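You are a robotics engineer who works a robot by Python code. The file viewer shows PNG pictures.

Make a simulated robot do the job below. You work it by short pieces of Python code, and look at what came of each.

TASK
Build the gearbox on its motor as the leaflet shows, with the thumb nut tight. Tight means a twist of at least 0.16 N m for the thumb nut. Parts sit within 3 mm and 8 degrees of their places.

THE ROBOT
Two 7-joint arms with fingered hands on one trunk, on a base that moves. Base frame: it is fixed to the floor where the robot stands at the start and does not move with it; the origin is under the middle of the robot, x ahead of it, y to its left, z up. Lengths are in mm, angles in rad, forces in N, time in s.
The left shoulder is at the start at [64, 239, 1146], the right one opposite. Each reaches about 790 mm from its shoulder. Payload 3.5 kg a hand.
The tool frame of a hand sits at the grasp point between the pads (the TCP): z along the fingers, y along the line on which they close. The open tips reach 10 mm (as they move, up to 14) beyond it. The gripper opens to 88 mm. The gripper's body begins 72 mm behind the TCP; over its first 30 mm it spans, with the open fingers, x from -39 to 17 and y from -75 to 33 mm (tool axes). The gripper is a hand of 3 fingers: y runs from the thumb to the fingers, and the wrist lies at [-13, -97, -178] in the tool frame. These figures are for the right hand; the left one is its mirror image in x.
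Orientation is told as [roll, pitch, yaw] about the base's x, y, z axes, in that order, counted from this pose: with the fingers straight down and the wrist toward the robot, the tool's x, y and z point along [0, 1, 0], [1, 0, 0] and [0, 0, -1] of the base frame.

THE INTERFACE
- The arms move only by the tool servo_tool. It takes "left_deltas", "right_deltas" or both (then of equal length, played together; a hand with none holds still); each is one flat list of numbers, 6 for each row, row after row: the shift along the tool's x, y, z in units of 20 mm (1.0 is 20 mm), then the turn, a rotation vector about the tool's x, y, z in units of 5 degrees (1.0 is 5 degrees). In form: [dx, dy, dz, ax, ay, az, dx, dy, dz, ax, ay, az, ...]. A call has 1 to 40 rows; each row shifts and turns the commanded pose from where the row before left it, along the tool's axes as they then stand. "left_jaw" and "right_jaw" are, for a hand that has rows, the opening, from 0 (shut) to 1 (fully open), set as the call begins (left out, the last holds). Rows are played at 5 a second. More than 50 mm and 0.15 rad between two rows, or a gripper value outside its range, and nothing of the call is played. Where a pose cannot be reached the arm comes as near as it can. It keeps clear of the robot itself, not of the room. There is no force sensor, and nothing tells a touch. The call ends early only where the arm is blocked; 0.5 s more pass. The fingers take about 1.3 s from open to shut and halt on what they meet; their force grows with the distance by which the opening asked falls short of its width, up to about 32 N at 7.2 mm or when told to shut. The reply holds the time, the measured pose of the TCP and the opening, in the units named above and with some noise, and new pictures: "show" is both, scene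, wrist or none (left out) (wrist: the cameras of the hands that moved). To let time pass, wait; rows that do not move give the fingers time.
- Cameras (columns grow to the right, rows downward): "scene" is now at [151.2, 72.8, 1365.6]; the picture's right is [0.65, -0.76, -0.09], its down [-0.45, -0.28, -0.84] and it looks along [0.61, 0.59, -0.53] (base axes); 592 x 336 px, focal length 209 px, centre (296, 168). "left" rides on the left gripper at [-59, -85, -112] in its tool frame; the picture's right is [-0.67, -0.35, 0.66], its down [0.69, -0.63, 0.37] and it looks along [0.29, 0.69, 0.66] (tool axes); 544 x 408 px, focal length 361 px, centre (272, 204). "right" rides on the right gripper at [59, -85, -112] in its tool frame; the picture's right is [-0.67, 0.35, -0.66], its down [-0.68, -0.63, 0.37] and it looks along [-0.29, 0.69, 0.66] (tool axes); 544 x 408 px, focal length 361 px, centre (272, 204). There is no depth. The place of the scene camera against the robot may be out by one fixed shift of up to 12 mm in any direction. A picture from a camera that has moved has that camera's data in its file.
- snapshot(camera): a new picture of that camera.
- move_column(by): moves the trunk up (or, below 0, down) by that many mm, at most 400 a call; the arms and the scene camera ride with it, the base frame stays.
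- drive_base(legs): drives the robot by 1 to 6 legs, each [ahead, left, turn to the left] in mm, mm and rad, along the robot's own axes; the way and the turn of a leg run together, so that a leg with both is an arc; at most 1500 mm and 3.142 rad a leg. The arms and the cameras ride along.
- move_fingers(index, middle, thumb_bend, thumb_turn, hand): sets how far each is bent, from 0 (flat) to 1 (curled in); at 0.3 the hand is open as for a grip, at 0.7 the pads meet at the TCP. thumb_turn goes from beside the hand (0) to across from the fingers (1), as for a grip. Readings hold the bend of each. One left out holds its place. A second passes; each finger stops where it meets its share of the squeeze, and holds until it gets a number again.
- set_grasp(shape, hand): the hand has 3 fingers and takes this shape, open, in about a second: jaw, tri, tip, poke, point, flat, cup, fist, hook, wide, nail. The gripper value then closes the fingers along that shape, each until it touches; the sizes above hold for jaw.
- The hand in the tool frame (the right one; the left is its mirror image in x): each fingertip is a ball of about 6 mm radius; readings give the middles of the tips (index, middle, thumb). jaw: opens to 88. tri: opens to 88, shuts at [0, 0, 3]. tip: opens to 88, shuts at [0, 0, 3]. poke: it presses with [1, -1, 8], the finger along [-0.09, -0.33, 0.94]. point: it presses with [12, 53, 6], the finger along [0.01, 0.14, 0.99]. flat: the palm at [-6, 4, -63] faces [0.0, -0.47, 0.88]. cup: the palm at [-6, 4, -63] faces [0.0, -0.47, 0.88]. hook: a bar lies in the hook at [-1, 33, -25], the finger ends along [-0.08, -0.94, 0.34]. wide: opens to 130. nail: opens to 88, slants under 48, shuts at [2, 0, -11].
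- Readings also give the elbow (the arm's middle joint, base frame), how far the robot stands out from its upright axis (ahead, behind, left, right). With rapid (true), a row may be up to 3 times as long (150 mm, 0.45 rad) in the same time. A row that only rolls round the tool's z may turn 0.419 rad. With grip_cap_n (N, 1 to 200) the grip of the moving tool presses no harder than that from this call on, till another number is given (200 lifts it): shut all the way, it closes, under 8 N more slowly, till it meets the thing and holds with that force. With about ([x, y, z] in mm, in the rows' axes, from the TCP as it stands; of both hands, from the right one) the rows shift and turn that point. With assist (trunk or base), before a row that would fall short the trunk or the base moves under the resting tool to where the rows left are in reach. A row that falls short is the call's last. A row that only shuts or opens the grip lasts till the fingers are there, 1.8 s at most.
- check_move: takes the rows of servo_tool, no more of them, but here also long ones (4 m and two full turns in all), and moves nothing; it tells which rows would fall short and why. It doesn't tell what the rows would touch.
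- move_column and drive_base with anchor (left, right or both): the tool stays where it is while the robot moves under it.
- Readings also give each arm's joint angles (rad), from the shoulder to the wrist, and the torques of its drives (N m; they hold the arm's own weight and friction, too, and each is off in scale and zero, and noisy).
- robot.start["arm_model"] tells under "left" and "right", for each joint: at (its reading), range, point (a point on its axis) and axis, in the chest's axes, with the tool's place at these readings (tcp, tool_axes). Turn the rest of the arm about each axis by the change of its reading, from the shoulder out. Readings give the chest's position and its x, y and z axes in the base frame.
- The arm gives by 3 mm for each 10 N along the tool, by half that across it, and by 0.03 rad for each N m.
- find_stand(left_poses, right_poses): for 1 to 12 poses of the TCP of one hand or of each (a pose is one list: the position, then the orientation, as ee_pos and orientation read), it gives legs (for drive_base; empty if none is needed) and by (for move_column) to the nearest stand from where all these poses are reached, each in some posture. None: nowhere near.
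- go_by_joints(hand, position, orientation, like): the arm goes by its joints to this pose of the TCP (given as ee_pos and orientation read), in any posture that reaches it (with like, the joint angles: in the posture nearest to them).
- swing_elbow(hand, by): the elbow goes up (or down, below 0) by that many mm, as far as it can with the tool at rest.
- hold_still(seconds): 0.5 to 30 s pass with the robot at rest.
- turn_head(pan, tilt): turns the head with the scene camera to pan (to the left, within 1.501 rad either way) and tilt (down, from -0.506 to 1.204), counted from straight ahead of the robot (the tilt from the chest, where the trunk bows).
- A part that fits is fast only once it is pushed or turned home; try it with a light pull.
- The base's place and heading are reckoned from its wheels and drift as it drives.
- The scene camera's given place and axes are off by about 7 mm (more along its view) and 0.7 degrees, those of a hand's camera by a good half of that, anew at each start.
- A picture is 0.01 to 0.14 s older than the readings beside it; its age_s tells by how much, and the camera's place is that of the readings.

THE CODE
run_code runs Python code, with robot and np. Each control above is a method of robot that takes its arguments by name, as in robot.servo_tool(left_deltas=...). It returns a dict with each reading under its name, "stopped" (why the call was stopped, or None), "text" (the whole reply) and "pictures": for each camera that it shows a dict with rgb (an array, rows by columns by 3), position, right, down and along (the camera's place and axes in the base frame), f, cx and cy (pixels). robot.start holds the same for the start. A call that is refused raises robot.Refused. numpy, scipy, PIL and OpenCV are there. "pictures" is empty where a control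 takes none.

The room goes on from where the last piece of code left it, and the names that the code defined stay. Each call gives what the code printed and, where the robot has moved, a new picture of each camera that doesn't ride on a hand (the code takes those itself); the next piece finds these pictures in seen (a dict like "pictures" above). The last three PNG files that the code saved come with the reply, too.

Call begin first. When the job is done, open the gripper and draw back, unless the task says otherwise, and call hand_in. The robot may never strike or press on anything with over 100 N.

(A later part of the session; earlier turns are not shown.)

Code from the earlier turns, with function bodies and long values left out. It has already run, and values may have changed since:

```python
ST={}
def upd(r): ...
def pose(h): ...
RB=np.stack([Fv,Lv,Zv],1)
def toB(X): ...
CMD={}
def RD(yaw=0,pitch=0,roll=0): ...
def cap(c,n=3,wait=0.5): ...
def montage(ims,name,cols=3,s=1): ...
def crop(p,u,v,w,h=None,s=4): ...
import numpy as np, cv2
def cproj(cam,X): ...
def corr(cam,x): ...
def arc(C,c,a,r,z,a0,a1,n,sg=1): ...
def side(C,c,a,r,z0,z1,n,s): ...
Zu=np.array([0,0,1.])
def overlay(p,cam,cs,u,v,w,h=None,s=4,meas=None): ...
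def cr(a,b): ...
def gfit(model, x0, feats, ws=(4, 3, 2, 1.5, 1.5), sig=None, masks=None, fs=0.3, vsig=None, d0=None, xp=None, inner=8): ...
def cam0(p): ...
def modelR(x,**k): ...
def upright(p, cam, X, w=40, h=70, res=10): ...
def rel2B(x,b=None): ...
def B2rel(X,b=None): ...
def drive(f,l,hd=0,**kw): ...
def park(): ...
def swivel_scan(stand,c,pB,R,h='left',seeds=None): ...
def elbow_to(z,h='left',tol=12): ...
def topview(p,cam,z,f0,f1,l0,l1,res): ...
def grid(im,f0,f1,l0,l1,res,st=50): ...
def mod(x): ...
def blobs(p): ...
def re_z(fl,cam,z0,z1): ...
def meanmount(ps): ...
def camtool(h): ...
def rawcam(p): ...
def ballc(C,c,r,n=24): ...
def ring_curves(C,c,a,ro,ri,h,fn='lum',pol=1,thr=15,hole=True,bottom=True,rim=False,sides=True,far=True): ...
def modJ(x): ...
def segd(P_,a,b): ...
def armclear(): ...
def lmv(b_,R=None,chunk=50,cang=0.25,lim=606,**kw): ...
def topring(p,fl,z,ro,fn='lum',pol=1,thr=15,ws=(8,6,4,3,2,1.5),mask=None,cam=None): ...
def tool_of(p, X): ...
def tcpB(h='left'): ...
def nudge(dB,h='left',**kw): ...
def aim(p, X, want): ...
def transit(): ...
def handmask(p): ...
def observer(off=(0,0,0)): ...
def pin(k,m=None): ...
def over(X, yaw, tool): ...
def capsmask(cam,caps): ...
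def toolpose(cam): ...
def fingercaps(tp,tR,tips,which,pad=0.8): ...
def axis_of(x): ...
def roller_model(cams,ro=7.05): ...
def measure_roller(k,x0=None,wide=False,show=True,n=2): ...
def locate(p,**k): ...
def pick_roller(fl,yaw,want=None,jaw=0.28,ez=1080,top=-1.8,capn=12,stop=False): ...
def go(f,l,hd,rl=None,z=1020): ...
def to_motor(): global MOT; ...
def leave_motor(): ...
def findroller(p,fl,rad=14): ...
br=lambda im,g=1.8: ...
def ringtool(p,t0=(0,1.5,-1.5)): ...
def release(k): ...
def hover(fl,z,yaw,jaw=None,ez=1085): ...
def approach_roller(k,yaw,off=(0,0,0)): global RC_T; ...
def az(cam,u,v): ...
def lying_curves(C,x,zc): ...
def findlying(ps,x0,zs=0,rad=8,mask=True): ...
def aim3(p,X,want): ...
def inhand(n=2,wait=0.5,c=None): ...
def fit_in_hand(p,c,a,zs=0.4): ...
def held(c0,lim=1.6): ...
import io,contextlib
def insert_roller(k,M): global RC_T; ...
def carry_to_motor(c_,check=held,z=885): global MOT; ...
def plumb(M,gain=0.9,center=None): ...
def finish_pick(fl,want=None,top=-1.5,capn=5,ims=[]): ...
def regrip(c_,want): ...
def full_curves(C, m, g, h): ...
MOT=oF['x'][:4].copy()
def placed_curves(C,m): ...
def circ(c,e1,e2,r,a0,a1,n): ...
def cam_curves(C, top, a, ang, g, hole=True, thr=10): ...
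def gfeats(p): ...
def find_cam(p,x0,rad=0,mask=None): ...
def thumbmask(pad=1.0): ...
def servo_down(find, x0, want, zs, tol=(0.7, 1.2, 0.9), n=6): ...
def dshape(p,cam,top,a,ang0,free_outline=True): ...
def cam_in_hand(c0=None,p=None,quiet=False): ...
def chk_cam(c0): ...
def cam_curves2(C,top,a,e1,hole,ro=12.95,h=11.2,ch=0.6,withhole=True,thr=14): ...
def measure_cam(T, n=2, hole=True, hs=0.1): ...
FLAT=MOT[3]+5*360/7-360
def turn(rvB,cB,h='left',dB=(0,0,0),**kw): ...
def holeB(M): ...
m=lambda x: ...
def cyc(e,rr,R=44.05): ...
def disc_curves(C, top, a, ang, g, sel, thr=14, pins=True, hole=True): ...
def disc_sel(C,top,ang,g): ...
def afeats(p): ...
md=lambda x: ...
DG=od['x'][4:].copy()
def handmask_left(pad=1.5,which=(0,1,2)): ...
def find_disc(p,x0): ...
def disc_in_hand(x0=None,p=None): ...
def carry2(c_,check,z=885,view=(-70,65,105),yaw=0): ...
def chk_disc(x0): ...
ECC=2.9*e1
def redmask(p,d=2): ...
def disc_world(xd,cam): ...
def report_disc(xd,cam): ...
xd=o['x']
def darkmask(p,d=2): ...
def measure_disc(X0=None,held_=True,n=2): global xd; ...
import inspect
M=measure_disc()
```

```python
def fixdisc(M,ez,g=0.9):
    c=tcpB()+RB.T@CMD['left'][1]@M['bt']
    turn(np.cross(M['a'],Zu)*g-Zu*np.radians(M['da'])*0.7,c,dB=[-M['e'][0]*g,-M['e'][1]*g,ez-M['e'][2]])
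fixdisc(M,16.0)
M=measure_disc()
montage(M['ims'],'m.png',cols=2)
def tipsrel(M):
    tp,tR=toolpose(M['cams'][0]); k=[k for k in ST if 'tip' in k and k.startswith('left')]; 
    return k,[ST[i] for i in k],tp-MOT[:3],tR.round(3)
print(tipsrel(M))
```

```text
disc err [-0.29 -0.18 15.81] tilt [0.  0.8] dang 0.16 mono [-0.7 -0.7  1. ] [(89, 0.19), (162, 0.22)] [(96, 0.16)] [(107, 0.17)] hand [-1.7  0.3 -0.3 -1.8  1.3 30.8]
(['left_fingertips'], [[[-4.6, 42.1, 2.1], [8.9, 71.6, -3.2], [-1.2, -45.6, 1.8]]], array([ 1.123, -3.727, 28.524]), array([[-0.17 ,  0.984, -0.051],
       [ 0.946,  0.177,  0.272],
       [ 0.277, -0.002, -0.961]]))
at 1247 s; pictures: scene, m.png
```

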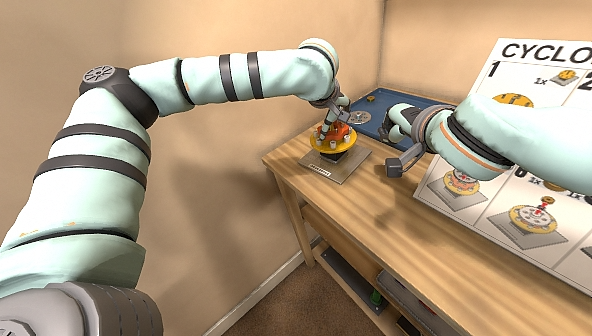

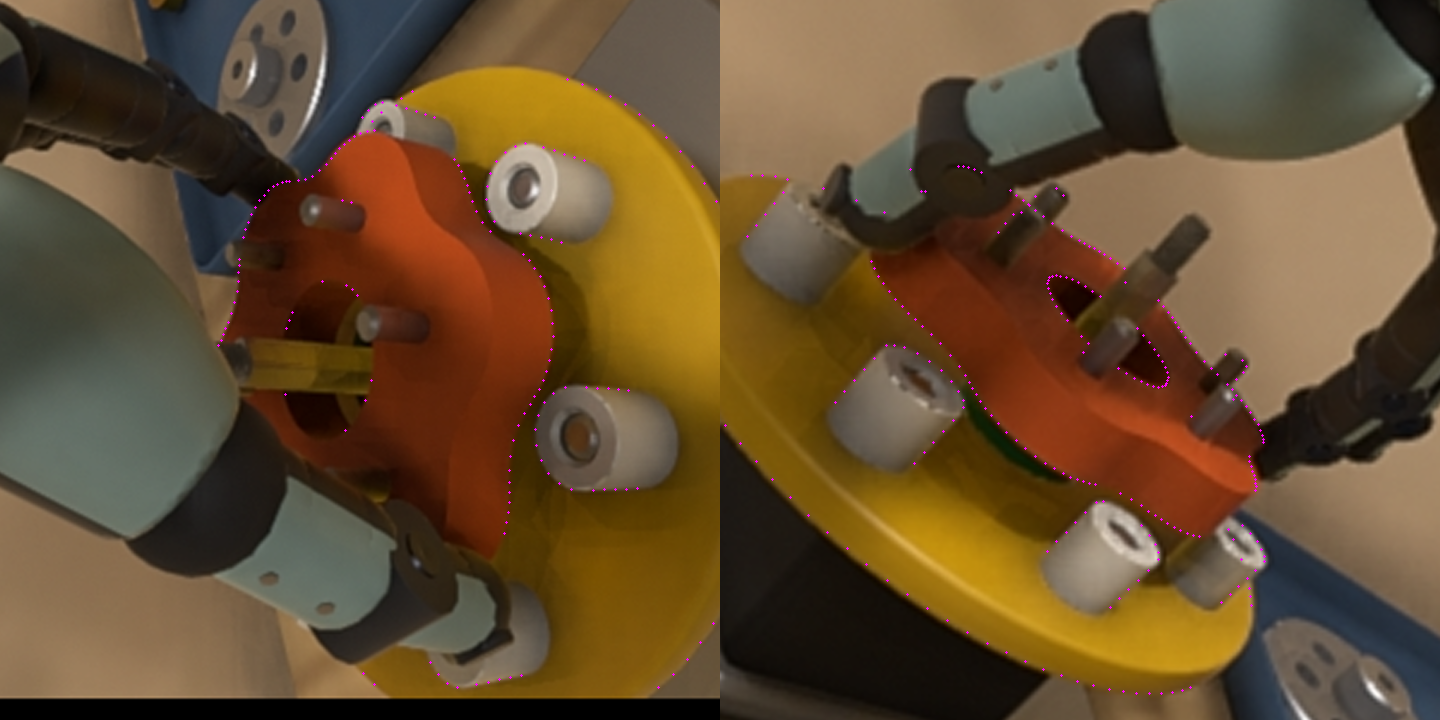

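```python
nudge([0.2,0.1,-2.7],step=1.5,q=True)
M=measure_disc()
montage(M['ims'],'m.png',cols=2)
print(tipsrel(M), toB(pose('left')[0]-CMD['left'][0]).round(2))
```

```text
disc err [-0.42 -0.1  13.04] tilt [-0.1  1.1] dang 0.19 mono [-0.6 -0.5  0.8] [(83, 0.19), (149, 0.27)] [(88, 0.17)] [(91, 0.19)] hand [-1.5  0.4 -0.6 -1.9  1.  30.8]
(['left_fingertips'], [[[-4.6, 42.1, 2.1], [8.9, 71.6, -3.2], [-1.2, -45.6, 1.8]]], array([ 0.958, -3.575, 25.773]), array([[-0.171,  0.984, -0.05 ],
       [ 0.946,  0.178,  0.272],
       [ 0.276, -0.   , -0.961]])) [-1.95  0.62  0.03]
at 1249 s; pictures: scene, m.png
```

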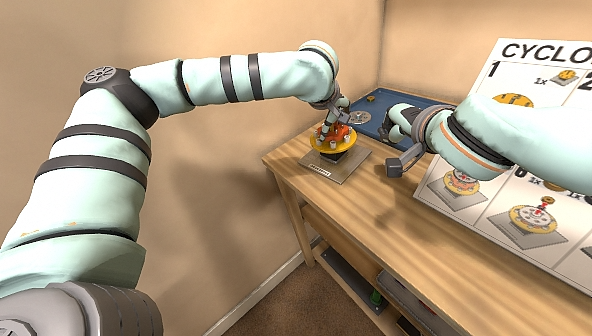

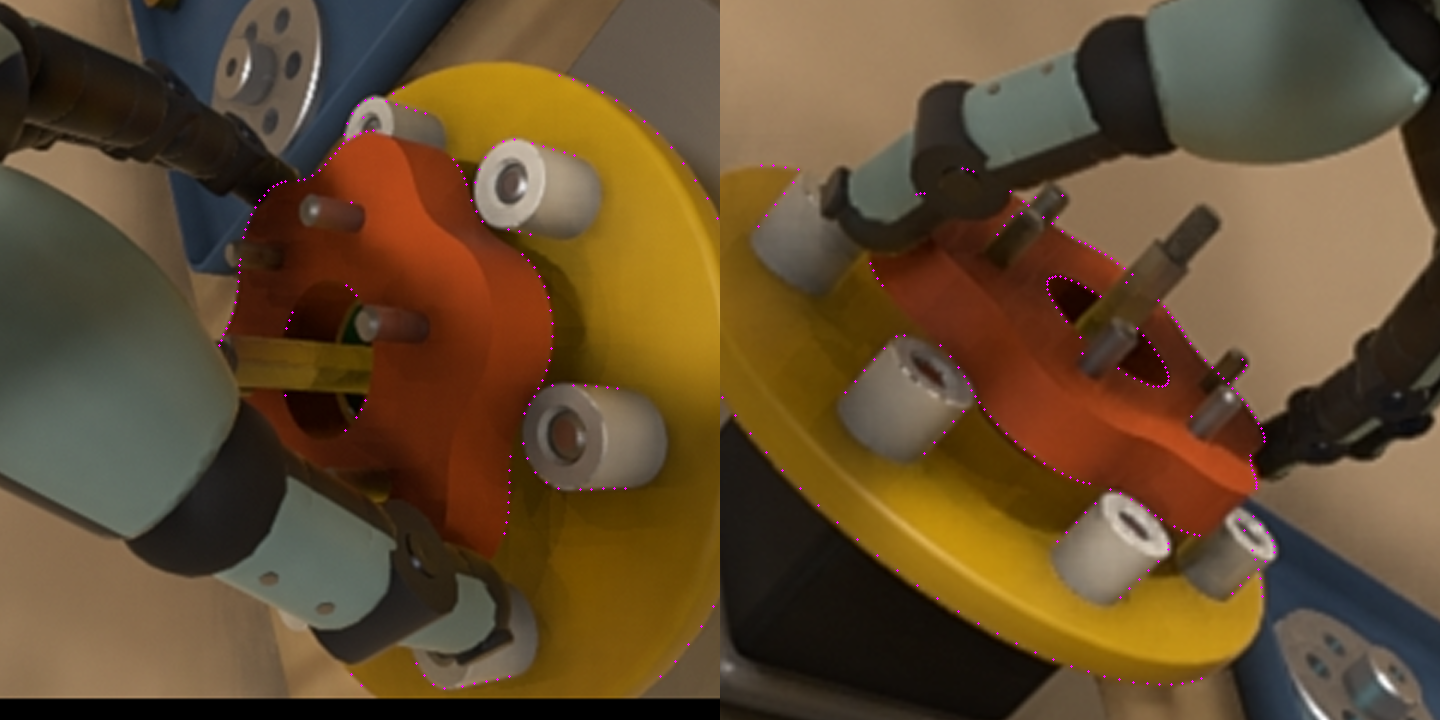

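```python
nudge([0.35,0.1,-0.7],step=1.0,q=True)
M=measure_disc()
nudge([-0.6*M['e'][0],-0.6*M['e'][1],-2.5],step=1.0,q=True)
M=measure_disc()
montage(M['ims'],'m.png',cols=2)
print(tipsrel(M), toB(pose('left')[0]-CMD['left'][0]).round(2))
```

```text
disc err [ 0.37 -0.38 12.88] tilt [-0.   1.2] dang 0.21 mono [-0.8 -0.7  1. ] [(87, 0.2), (147, 0.25)] [(83, 0.16)] [(89, 0.2)] hand [-1.7  0.4 -0.3 -1.8  1.4 31. ]
disc err [ 0.19 -0.07 10.12] tilt [-0.1  1.3] dang 0.28 mono [-0.6 -0.6  0.8] [(90, 0.25), (136, 0.25)] [(83, 0.15)] [(85, 0.18)] hand [-1.3  0.5 -0.7 -1.7  1.  30.9]
(['left_fingertips'], [[[-4.6, 42.1, 2.1], [8.9, 71.6, -3.2], [-1.2, -45.6, 1.8]]], array([ 1.436, -3.666, 23.008]), array([[-0.17 ,  0.984, -0.051],
       [ 0.946,  0.177,  0.271],
       [ 0.276, -0.002, -0.961]])) [-1.67 -0.35 -0.17]
at 1251 s; pictures: scene, m.png
```

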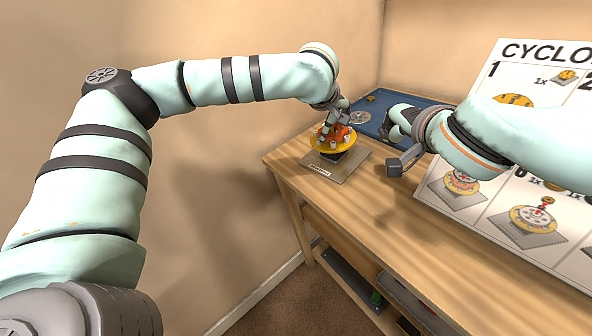

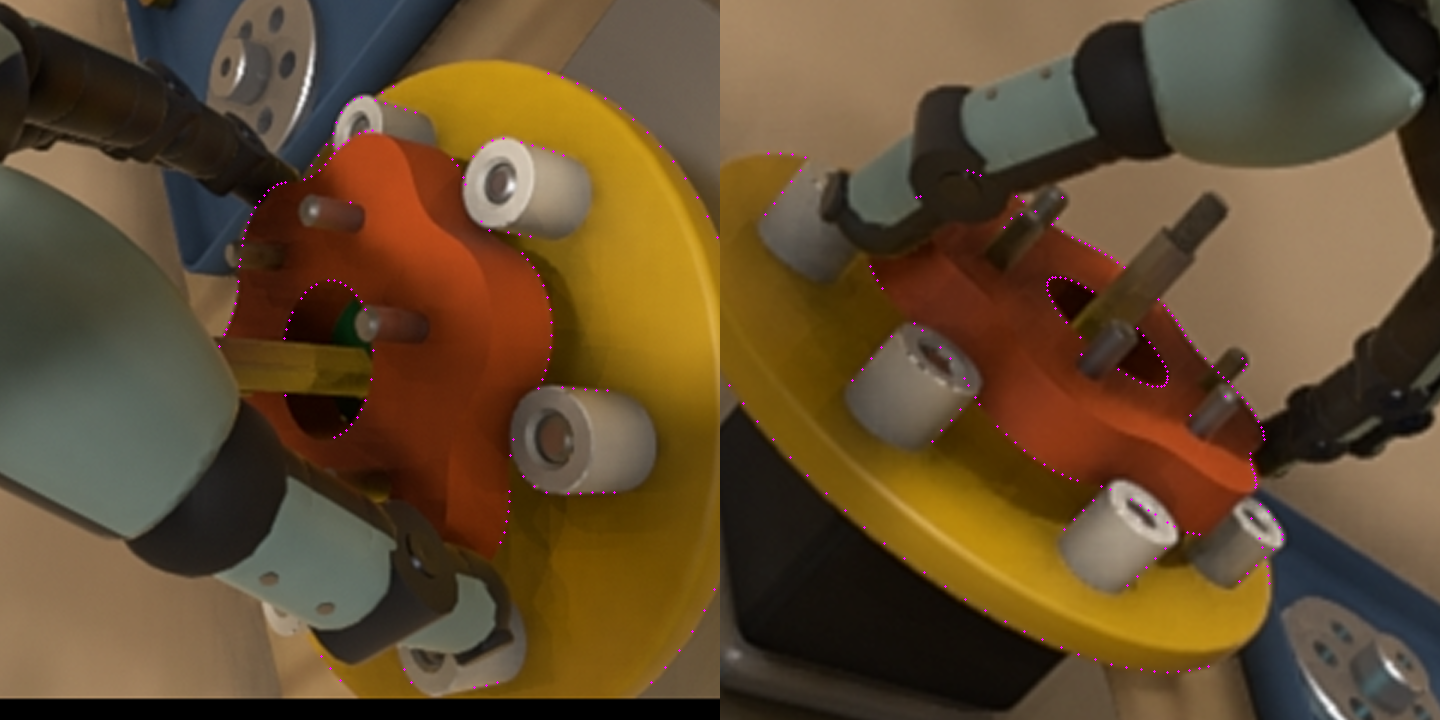

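```python
for i in range(3):
    z0=M['e'][2]
    nudge([-0.5*M['e'][0],-0.5*M['e'][1],-3],step=1.2,q=True)
    M=measure_disc()
    print(tipsrel(M)[1:3], toB(pose('left')[0]-CMD['left'][0]).round(2))
    if z0-M['e'][2]<2 or np.degrees(np.linalg.norm(M['a'][:2]))>2.5: break
montage(M['ims'],'m.png',cols=2)
```

```text
disc err [-0.12  0.02  7.01] tilt [0.1 1.5] dang 0.26 mono [-0.6 -0.6  0.8] [(85, 0.26), (140, 0.3)] [(86, 0.17)] [(91, 0.18)] hand [-1.5  0.5 -0.4 -1.9  1.5 31.1]
([[[-4.6, 42.1, 2.1], [8.9, 71.6, -3.2], [-1.2, -45.6, 1.8]]], array([ 1.282, -3.424, 19.66 ])) [-1.32 -0.04 -0.77]
disc err [-0.05 -0.8   3.69] tilt [0. 1.] dang 0.55 mono [-0.6 -0.6  0.8] [(79, 0.29), (106, 0.29)] [(84, 0.2)] [(91, 0.17)] hand [-1.5  0.5 -0.5 -2.   1.5 30.4]
([[[-4.6, 42.1, 2.1], [8.9, 71.6, -3.2], [-1.2, -45.6, 1.8]]], array([ 1.32 , -4.409, 16.337])) [-1.67 -1.49 -1.07]
disc err [0.45 0.34 0.74] tilt [-0.   0.1] dang 0.25 mono [-0.5 -0.4  0.5] [(88, 0.25), (120, 0.28)] [(85, 0.18)] [(92, 0.21)] hand [-1.2  0.6 -0.9 -2.1  0.6 29. ]
([[[-4.6, 42.1, 2.1], [8.9, 71.6, -3.2], [-1.2, -45.6, 1.8]]], array([ 1.695, -3.534, 13.511])) [-1.58 -0.66 -0.97]
at 1256 s; pictures: scene, m.png
```

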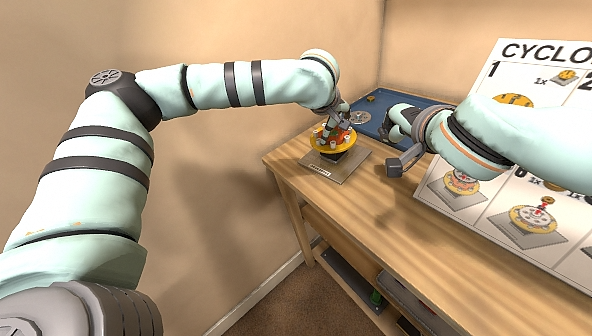

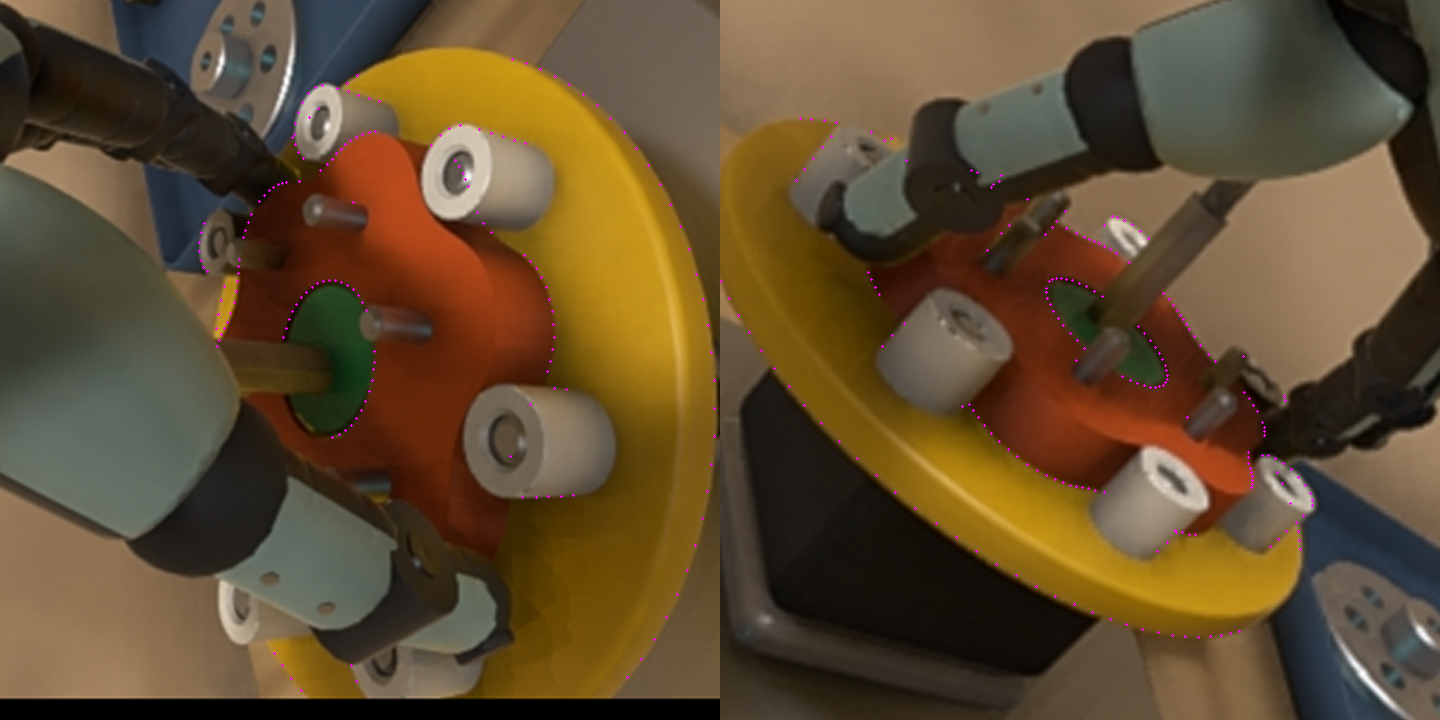

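```python
nudge([0,0,-0.7],step=1.0,q=True)
upd(robot.move_fingers(hand='left',index=0.33,thumb_bend=0.33)); upd(robot.hold_still(seconds=0.5))
print(ST['left_fingertips'])
M=measure_disc(X0=M['x'],held_=False)
montage(M['ims'],'m.png',cols=2)
```

```text
[[-4.3, 47.1, 2.9], [8.9, 71.6, -3.2], [1.7, -47.9, 2.2]]
disc err [0.02 0.57 0.43] tilt [-0.2 -0.3] dang -0.57 mono [ 0.5 -0.1  0.3] [(94, 0.25), (120, 0.24)] [(83, 0.2)] [(88, 0.18)] hand [-1.2  0.6 -0.9 -2.1  0.6 29. ]
at 1259 s; pictures: scene, m.png
```

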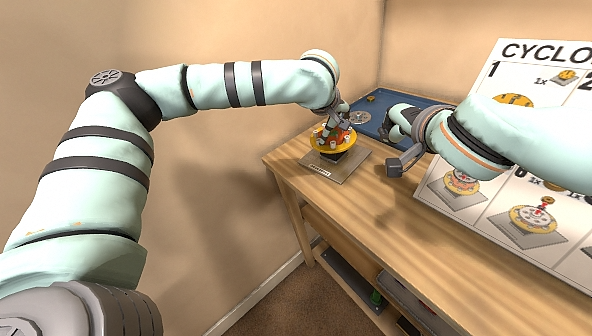

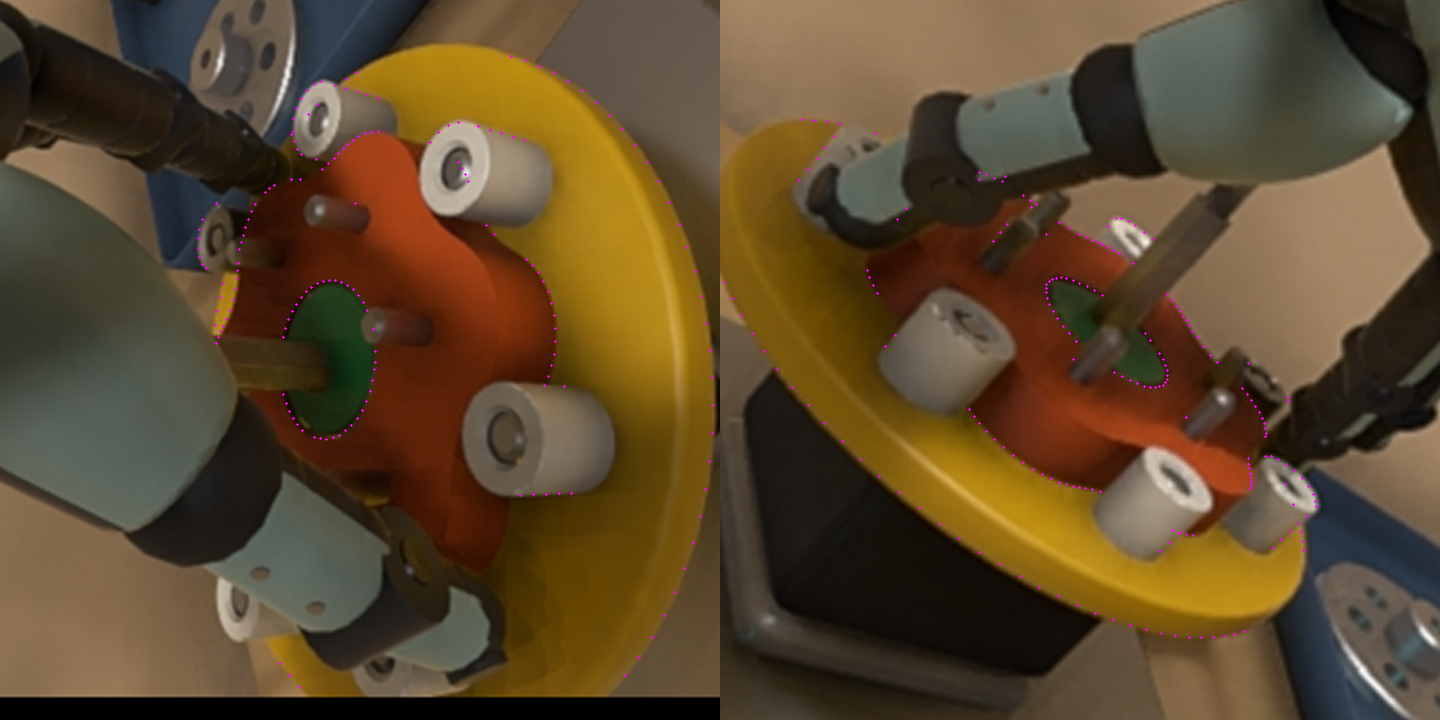

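```python
nudge([0.3,-2.0,1.0],step=1.0,q=True); nudge([0,0,18],step=4,q=True); nudge([0,0,30],step=10,q=True)
lmv(MOT[:3]+[0,0,75],RD(10),step=10)
M=measure_disc(X0=M['x'],held_=False)
montage(M['ims'],'m.png',cols=2)
```

```text
left B [970.  494.8 969.2] err [-2.1 -0.1 -0.8] rot [ 0.1 -0.1  0.2] w 79.8 elb [ 596.  572. 1131.]
disc err [0.51 0.41 0.52] tilt [-0.2 -0.3] dang -0.37 mono [-0.5  0.1 -0.1] [(179, 0.15), (163, 0.3)] [(130, 0.18)] [(109, 0.2)] hand [-1.2  0.6 -0.9 -2.1  0.6 29. ]
at 1264 s; pictures: scene, m.png
```

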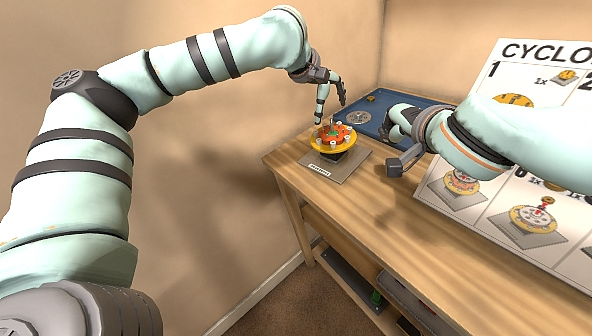

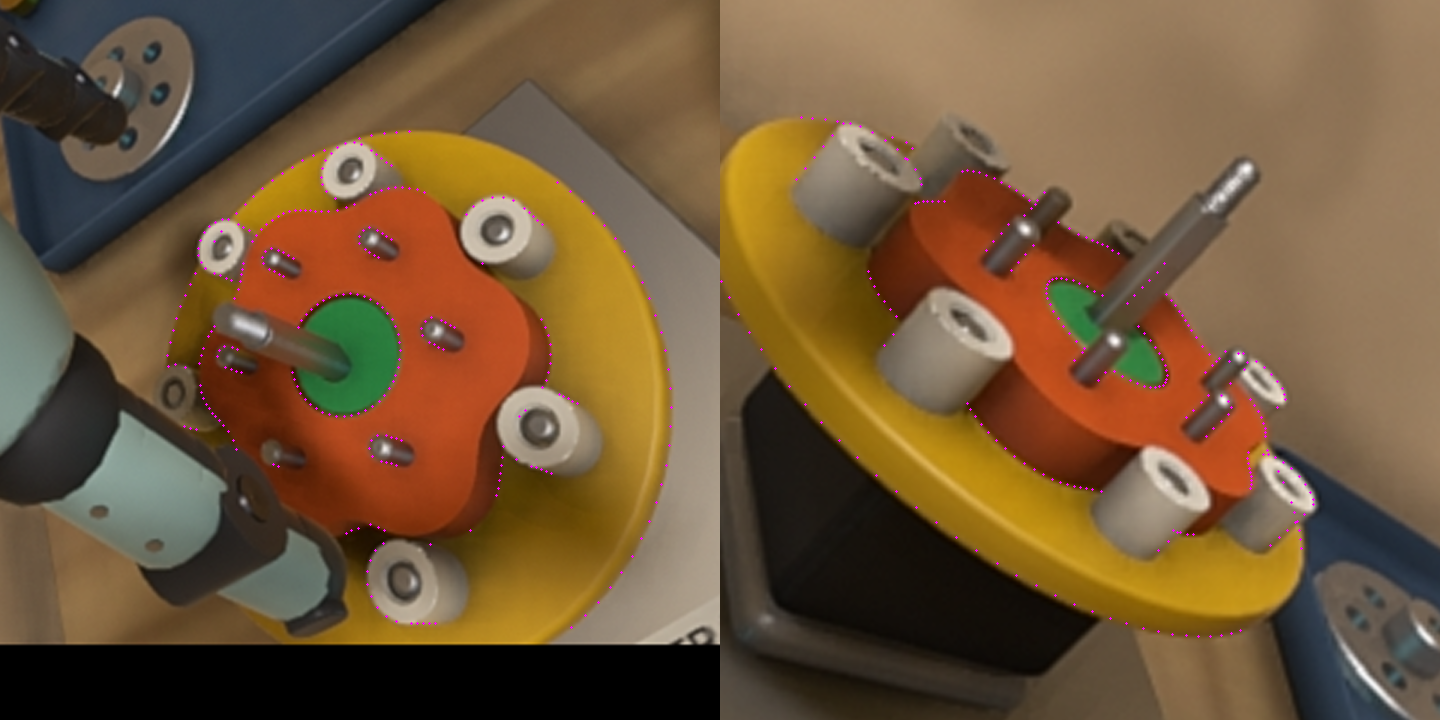

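```python
DISC=M['x'].copy(); print(DISC)
leave_motor()
import types
fs=[k for k,v in globals().items() if isinstance(v,types.FunctionType)]
print(fs)
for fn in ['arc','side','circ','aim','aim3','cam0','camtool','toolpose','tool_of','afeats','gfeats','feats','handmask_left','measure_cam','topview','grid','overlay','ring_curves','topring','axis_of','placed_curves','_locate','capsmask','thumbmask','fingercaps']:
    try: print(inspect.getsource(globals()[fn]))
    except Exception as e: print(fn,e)
```

```text
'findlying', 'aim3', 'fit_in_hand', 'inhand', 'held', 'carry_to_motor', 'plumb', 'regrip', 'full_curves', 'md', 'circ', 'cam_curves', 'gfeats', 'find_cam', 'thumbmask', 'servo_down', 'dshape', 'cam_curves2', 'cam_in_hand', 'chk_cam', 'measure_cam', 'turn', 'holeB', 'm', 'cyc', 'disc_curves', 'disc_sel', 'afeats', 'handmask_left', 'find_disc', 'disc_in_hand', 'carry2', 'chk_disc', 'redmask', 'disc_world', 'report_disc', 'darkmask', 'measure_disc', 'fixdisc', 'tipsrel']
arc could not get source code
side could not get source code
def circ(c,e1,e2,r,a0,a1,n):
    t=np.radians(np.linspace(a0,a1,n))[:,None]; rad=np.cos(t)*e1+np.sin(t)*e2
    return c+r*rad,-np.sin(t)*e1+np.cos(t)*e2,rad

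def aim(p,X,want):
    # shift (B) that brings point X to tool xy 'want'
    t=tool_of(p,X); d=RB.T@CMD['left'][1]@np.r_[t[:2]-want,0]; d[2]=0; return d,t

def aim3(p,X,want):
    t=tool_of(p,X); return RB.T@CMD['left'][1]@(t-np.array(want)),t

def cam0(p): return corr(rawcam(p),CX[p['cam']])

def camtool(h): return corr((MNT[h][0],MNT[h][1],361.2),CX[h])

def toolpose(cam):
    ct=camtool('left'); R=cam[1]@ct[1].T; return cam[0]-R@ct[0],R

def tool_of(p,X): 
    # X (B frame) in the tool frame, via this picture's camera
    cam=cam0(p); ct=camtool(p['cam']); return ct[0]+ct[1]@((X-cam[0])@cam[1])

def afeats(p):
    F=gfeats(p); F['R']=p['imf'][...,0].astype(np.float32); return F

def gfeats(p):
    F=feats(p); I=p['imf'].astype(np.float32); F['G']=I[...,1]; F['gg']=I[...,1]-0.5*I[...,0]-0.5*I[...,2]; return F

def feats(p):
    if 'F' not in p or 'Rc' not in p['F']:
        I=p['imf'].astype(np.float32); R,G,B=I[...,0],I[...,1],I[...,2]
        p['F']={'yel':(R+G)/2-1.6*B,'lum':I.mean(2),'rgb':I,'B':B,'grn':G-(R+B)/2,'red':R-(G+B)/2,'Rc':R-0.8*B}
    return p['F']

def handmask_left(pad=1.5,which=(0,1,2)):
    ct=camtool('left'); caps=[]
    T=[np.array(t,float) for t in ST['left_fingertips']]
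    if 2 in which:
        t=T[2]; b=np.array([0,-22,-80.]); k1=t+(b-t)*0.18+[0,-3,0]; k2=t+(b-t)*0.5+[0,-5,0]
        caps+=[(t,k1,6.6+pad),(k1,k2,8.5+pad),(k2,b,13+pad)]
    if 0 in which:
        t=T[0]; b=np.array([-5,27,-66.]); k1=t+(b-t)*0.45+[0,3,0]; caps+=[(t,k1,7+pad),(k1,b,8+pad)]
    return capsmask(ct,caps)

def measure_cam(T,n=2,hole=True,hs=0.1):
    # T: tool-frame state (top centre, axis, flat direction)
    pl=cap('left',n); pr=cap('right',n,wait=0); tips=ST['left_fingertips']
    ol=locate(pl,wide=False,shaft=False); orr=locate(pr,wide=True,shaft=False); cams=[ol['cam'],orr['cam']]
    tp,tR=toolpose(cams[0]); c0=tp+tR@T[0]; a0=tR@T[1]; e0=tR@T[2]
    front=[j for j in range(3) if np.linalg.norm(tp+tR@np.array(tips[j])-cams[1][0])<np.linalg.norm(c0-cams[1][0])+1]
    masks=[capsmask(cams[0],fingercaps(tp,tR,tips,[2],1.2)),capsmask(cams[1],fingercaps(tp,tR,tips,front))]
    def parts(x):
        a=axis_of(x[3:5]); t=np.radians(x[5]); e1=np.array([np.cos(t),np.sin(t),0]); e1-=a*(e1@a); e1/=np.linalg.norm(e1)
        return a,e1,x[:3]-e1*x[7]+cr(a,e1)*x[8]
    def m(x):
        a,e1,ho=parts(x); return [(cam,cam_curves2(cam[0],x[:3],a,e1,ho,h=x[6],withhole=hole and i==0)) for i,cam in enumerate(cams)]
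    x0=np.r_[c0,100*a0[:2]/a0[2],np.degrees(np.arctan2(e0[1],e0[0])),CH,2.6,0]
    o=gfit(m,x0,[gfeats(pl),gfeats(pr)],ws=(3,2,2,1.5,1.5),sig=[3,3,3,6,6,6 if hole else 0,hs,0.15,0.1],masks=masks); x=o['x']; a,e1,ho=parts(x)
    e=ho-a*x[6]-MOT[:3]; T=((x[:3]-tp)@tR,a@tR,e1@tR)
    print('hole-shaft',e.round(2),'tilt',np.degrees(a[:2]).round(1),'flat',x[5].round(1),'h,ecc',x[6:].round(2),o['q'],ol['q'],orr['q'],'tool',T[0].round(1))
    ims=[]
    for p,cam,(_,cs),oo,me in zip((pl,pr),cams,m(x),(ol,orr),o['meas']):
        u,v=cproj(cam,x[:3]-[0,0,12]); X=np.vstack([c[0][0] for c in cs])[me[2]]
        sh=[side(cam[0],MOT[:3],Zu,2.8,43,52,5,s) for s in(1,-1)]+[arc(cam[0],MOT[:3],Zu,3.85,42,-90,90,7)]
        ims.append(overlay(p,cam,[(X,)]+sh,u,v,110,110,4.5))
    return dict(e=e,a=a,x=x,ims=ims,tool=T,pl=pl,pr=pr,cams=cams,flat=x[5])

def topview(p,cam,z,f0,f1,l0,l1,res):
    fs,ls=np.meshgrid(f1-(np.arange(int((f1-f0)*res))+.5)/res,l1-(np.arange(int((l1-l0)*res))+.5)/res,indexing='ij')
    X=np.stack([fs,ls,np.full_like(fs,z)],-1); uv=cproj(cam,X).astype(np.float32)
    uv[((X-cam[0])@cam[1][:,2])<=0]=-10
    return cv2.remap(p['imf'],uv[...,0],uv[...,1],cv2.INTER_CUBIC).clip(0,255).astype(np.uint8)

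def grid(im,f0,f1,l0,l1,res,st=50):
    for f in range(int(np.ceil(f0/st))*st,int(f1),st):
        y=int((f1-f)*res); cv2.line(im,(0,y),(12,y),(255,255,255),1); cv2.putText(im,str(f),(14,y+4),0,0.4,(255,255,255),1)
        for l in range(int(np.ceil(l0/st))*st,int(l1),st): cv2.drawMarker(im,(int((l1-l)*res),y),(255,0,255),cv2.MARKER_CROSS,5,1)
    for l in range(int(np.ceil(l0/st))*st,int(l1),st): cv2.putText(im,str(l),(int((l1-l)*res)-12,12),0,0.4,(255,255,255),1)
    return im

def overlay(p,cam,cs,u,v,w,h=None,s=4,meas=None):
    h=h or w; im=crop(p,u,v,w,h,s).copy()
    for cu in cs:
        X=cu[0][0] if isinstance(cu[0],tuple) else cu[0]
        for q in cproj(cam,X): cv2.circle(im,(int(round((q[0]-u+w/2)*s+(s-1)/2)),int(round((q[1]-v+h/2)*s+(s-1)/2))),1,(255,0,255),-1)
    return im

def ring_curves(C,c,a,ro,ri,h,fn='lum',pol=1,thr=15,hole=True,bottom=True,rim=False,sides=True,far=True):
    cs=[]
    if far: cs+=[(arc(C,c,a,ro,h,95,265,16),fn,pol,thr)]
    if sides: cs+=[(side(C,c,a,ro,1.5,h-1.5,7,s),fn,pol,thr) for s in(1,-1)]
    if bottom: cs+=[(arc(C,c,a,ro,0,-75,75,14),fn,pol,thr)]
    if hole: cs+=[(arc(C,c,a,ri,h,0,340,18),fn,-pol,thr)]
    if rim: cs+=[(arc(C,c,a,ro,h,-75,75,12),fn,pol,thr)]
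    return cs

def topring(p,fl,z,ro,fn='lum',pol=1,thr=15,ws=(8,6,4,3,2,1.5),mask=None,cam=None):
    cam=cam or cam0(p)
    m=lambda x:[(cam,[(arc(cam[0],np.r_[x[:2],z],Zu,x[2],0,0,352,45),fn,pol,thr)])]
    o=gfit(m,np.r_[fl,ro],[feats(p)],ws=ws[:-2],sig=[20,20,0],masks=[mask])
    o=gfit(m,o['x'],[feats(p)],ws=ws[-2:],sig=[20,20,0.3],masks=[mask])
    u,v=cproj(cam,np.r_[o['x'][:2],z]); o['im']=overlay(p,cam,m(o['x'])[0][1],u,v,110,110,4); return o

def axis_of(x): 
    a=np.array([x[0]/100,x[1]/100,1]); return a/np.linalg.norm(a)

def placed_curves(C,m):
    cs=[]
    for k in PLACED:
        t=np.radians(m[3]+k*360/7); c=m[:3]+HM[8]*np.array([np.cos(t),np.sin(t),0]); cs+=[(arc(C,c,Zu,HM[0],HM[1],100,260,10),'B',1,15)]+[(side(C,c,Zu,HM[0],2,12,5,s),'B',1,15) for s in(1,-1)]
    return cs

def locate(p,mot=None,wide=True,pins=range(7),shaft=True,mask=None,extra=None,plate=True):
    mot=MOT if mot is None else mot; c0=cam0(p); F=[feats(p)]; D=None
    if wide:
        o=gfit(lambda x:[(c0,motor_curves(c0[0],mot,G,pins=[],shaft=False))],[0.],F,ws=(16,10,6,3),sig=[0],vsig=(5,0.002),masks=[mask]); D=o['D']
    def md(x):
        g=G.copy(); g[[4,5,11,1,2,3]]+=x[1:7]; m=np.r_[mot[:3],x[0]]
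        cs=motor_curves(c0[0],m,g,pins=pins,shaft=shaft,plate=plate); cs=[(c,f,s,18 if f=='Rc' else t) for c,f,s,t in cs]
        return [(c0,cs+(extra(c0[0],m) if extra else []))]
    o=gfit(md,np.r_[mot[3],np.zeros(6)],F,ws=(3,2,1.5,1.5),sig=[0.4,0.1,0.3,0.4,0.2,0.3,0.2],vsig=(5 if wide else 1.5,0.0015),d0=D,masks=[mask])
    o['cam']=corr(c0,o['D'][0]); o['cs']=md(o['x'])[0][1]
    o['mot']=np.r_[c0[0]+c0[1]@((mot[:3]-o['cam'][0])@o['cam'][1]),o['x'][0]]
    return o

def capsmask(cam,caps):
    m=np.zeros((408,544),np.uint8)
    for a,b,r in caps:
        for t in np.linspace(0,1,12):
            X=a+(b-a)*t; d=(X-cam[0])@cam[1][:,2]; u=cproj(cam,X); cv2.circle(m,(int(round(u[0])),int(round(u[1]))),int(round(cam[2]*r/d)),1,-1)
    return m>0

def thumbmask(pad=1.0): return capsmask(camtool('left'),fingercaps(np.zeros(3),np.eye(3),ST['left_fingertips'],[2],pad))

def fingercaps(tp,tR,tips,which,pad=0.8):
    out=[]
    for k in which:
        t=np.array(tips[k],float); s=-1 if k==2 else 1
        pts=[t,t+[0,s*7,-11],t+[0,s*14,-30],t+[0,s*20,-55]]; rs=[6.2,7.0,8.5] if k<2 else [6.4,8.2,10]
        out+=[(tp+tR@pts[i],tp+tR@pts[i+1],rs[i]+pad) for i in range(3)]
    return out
at 1270 s; pictures: scene
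```

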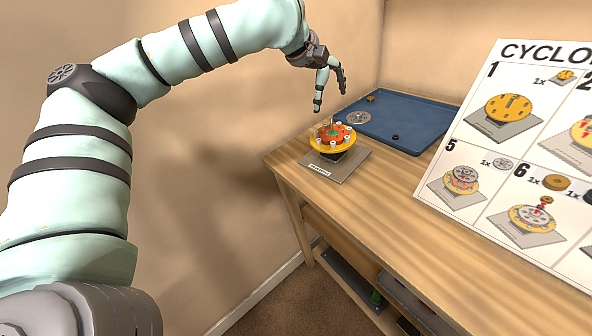

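```python
upd(robot.set_grasp(shape='tri',hand='left')); 
lmv((1080,480,1010),RD(0),q=True); elbow_to(1110,tol=20)
drive(490,58,0,anchor='left')
hover(np.array([1165,560.]),935,0,jaw=1.0,ez=1100)
pa=cap('left',3)
lmv((1165,560,885),RD(0),step=12); pb=cap('left',3)
montage([pa['rgb'],pb['rgb']],'m.png',cols=2,s=1.4)
```

```text
base [488.852  56.159  -0.004] []
left B [1165.9  560.6  935.1] err [0.9 0.6 0.1] rot [-0.1 -0.3  0.1] w 81.7 elb [ 781.  533. 1091.]
clear 171 [1.712, 1.456, -1.354, 1.019, 2.107, -1.147, 0.264]
left B [1164.6  559.1  883.5] err [-0.4 -0.9 -1.5] rot [-0.1 -0.3  0.1] w 81.7 elb [ 777.  538. 1079.]
at 1285 s; pictures: scene, m.png
```

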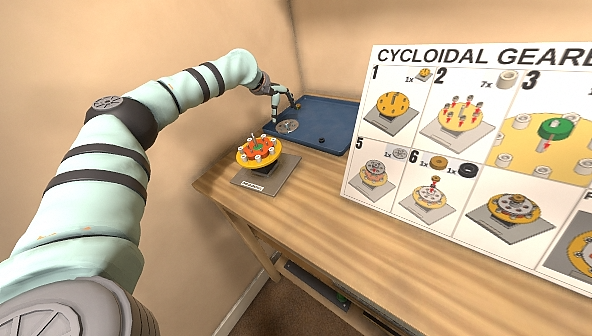

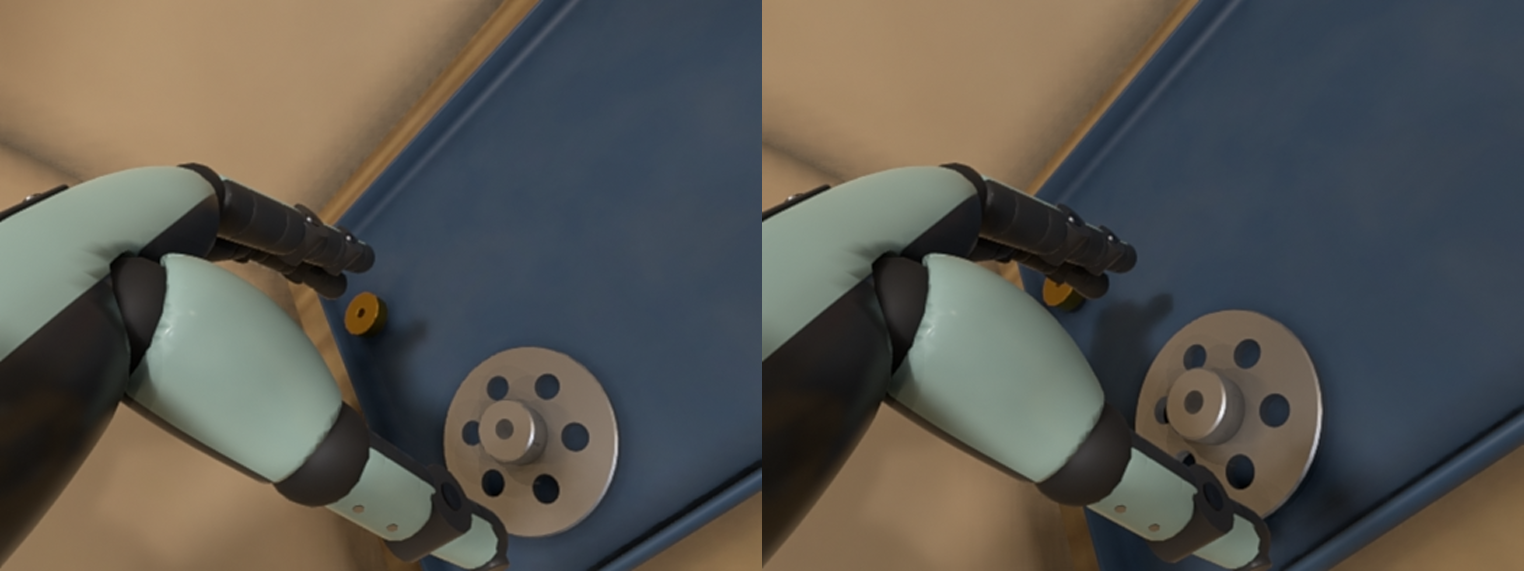

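```python
lmv((1150,535,885),RD(0),step=12); pc=cap('left',3)
lmv((1165,545,890),RD(-30),step=12); pd=cap('left',3)
ims=[]
for p in (pa,pb,pc,pd):
    ims.append(grid(topview(p,cam0(p),829,1115,1235,505,625,4),1115,1235,505,625,4,st=20))
for p in (pb,pc,pd):
    u,v=cproj(cam0(p),np.array([1172,566,832.])); ims.append(br(crop(p,u,v,192,192,2.5),1.4))
montage(ims,'m.png',cols=4)
```

```text
left B [1149.1  533.6  884.8] err [-0.9 -1.4 -0.2] rot [ 0.1 -0.4  0.1] w 81.7 elb [ 763.  544. 1093.]
left B [1165.7  546.   890.4] err [0.7 1.  0.4] rot [ 0.   0.  -0.1] w 81.7 elb [ 815.  511. 1059.]
at 1293 s; pictures: scene, m.png
```

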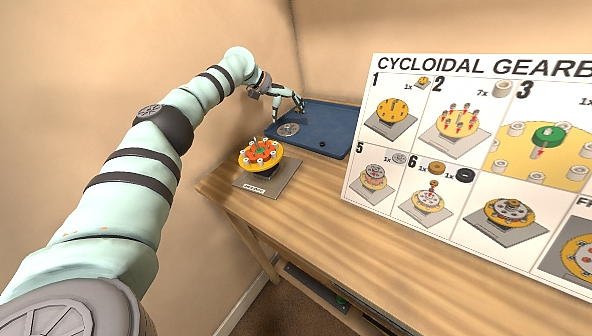

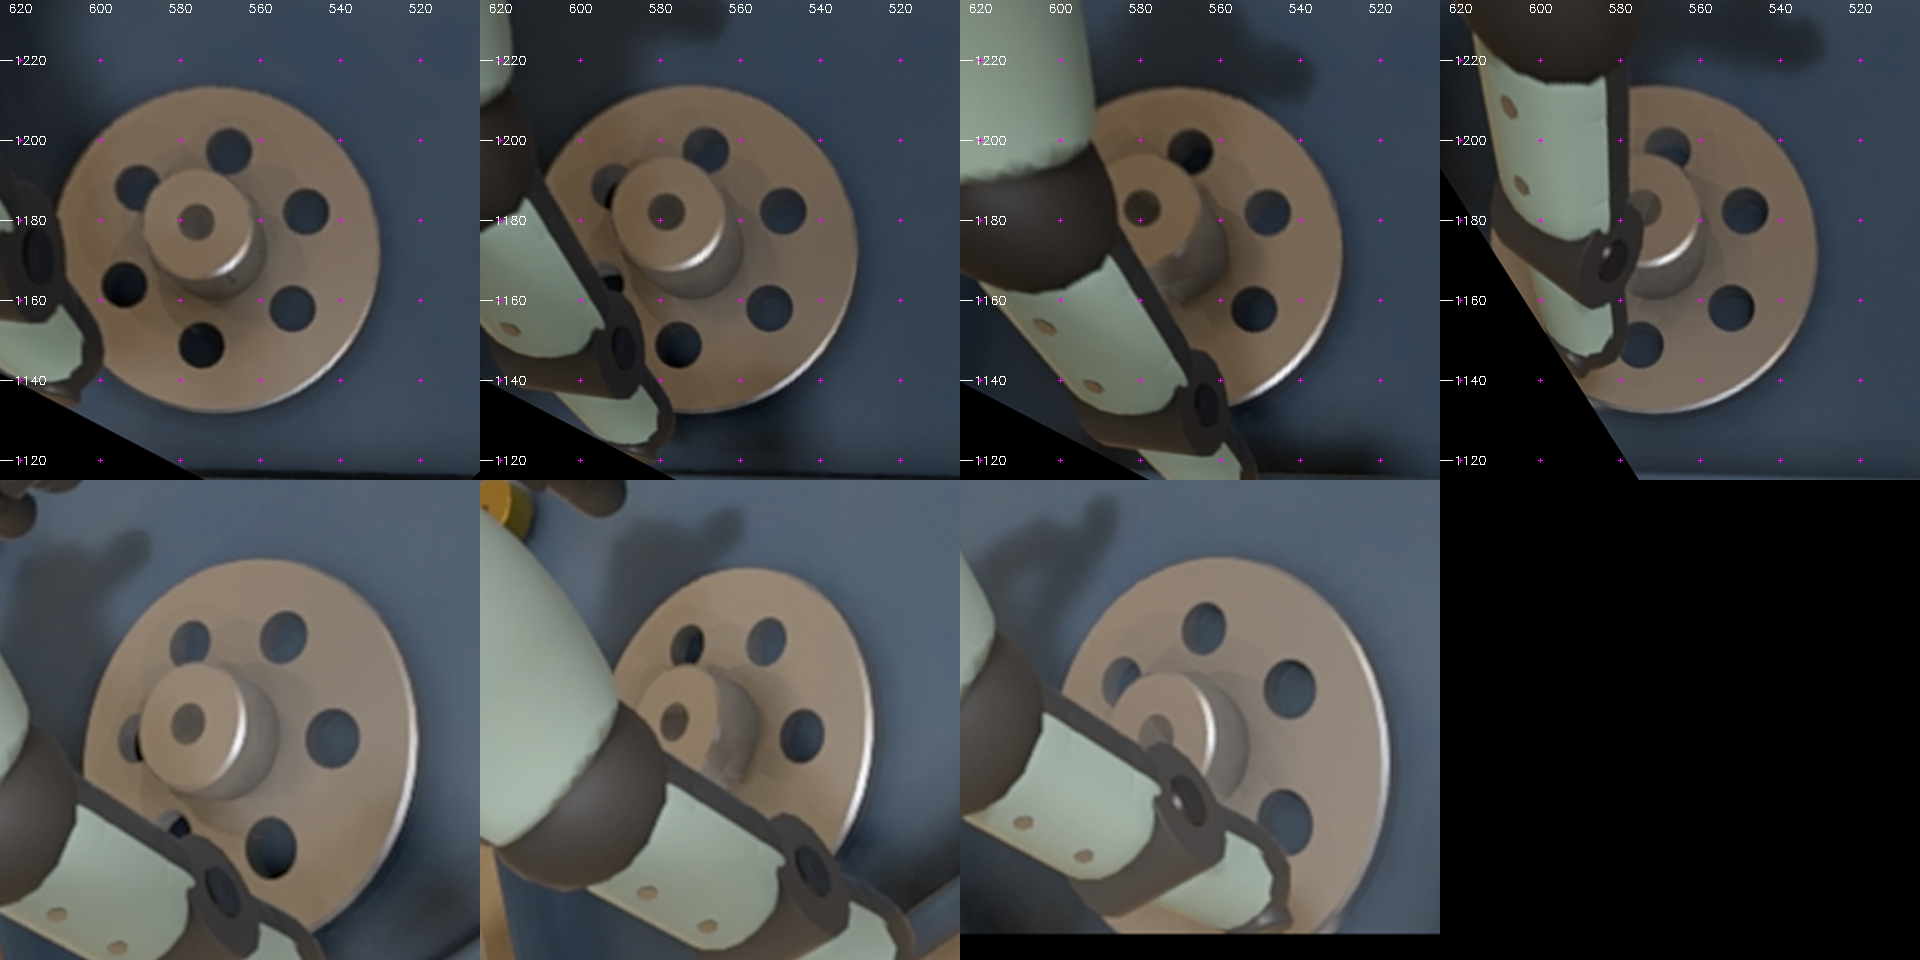

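```python
def plate_curves(C,top,a,ang,g,thr=8,hub=True,holes=range(6),near=True,fn='Rc',pol=1):
    # g: Rp, Rc, hole r, hub r, hub H, bore r
    t=np.radians(ang); e1=np.array([np.cos(t),np.sin(t),0]); e1=e1-a*(e1@a); e1/=np.linalg.norm(e1); E=np.stack([e1,cr(a,e1)])
    cs=[(arc(C,top,a,g[0],0,95,265,40),fn,pol,thr)]
    for k in holes:
        u=np.radians(60*k); pc=top+g[1]*(np.array([np.cos(u),np.sin(u)])@E)
        cs+=[(arc(C,pc,a,g[2],0,0,340,18),fn,-pol,thr)]
    if hub:
        cs+=[(arc(C,top,a,g[5],g[4],0,340,18),'rgb',0,6),(arc(C,top,a,g[3],g[4]-0.5,100,260,14),'rgb',0,5),(arc(C,top,a,g[3],0,-70,70,12),'rgb',0,5)]+[(side(C,top,a,g[3],2,g[4]-2,6,s),'rgb',0,5) for s in(1,-1)]
    return cs
def hubmask(cam,top,a,g,pad=1.0):
    P=np.vstack([arc(cam[0],top,a,g[3]+pad,z,0,350,36)[0] for z in(0,g[4]+pad)]); m=np.zeros((408,544),np.uint8)
    cv2.fillConvexPoly(m,cv2.convexHull(cproj(cam,P).round().astype(np.int32)),1); return m>0
ps=[pa,pb,pc,pd]; cams=[cam0(p) for p in ps]; hm=handmask_left(pad=2.5)
g0=np.array([40.3,24.4,5.65,12.5,14,4.2])
m=lambda x:[(c,plate_curves(c[0],x[:3],Zu,x[3],x[4:10])) for c in cams]
x=np.r_[1173,571,829,-7,g0]
o=gfit(m,x,[afeats(p) for p in ps],ws=(4,3,2,1.5,1.5),sig=[5,5,3,5,1,0.02,1,1,3,1],masks=[hm]*4,vsig=(0.7,0.002))
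print(o['x'].round(2),o['q'])
ims=[]
for i,p in enumerate(ps):
    c=corr(cams[i],o['D'][i]); u,v=cproj(c,o['x'][:3]); ims.append(br(overlay(p,c,plate_curves(c[0],o['x'][:3],Zu,o['x'][3],o['x'][4:10]),u,v,180,180,4),1.4))
montage(ims,'m.png',cols=2)
```

```text
[1172.4   571.01  829.78   -8.01   40.3    24.4     5.69   12.85   13.85    4.23] [(187, 0.1), (165, 0.09), (95, 0.07), (99, 0.09)]
at 1293 s; pictures: m.png
```

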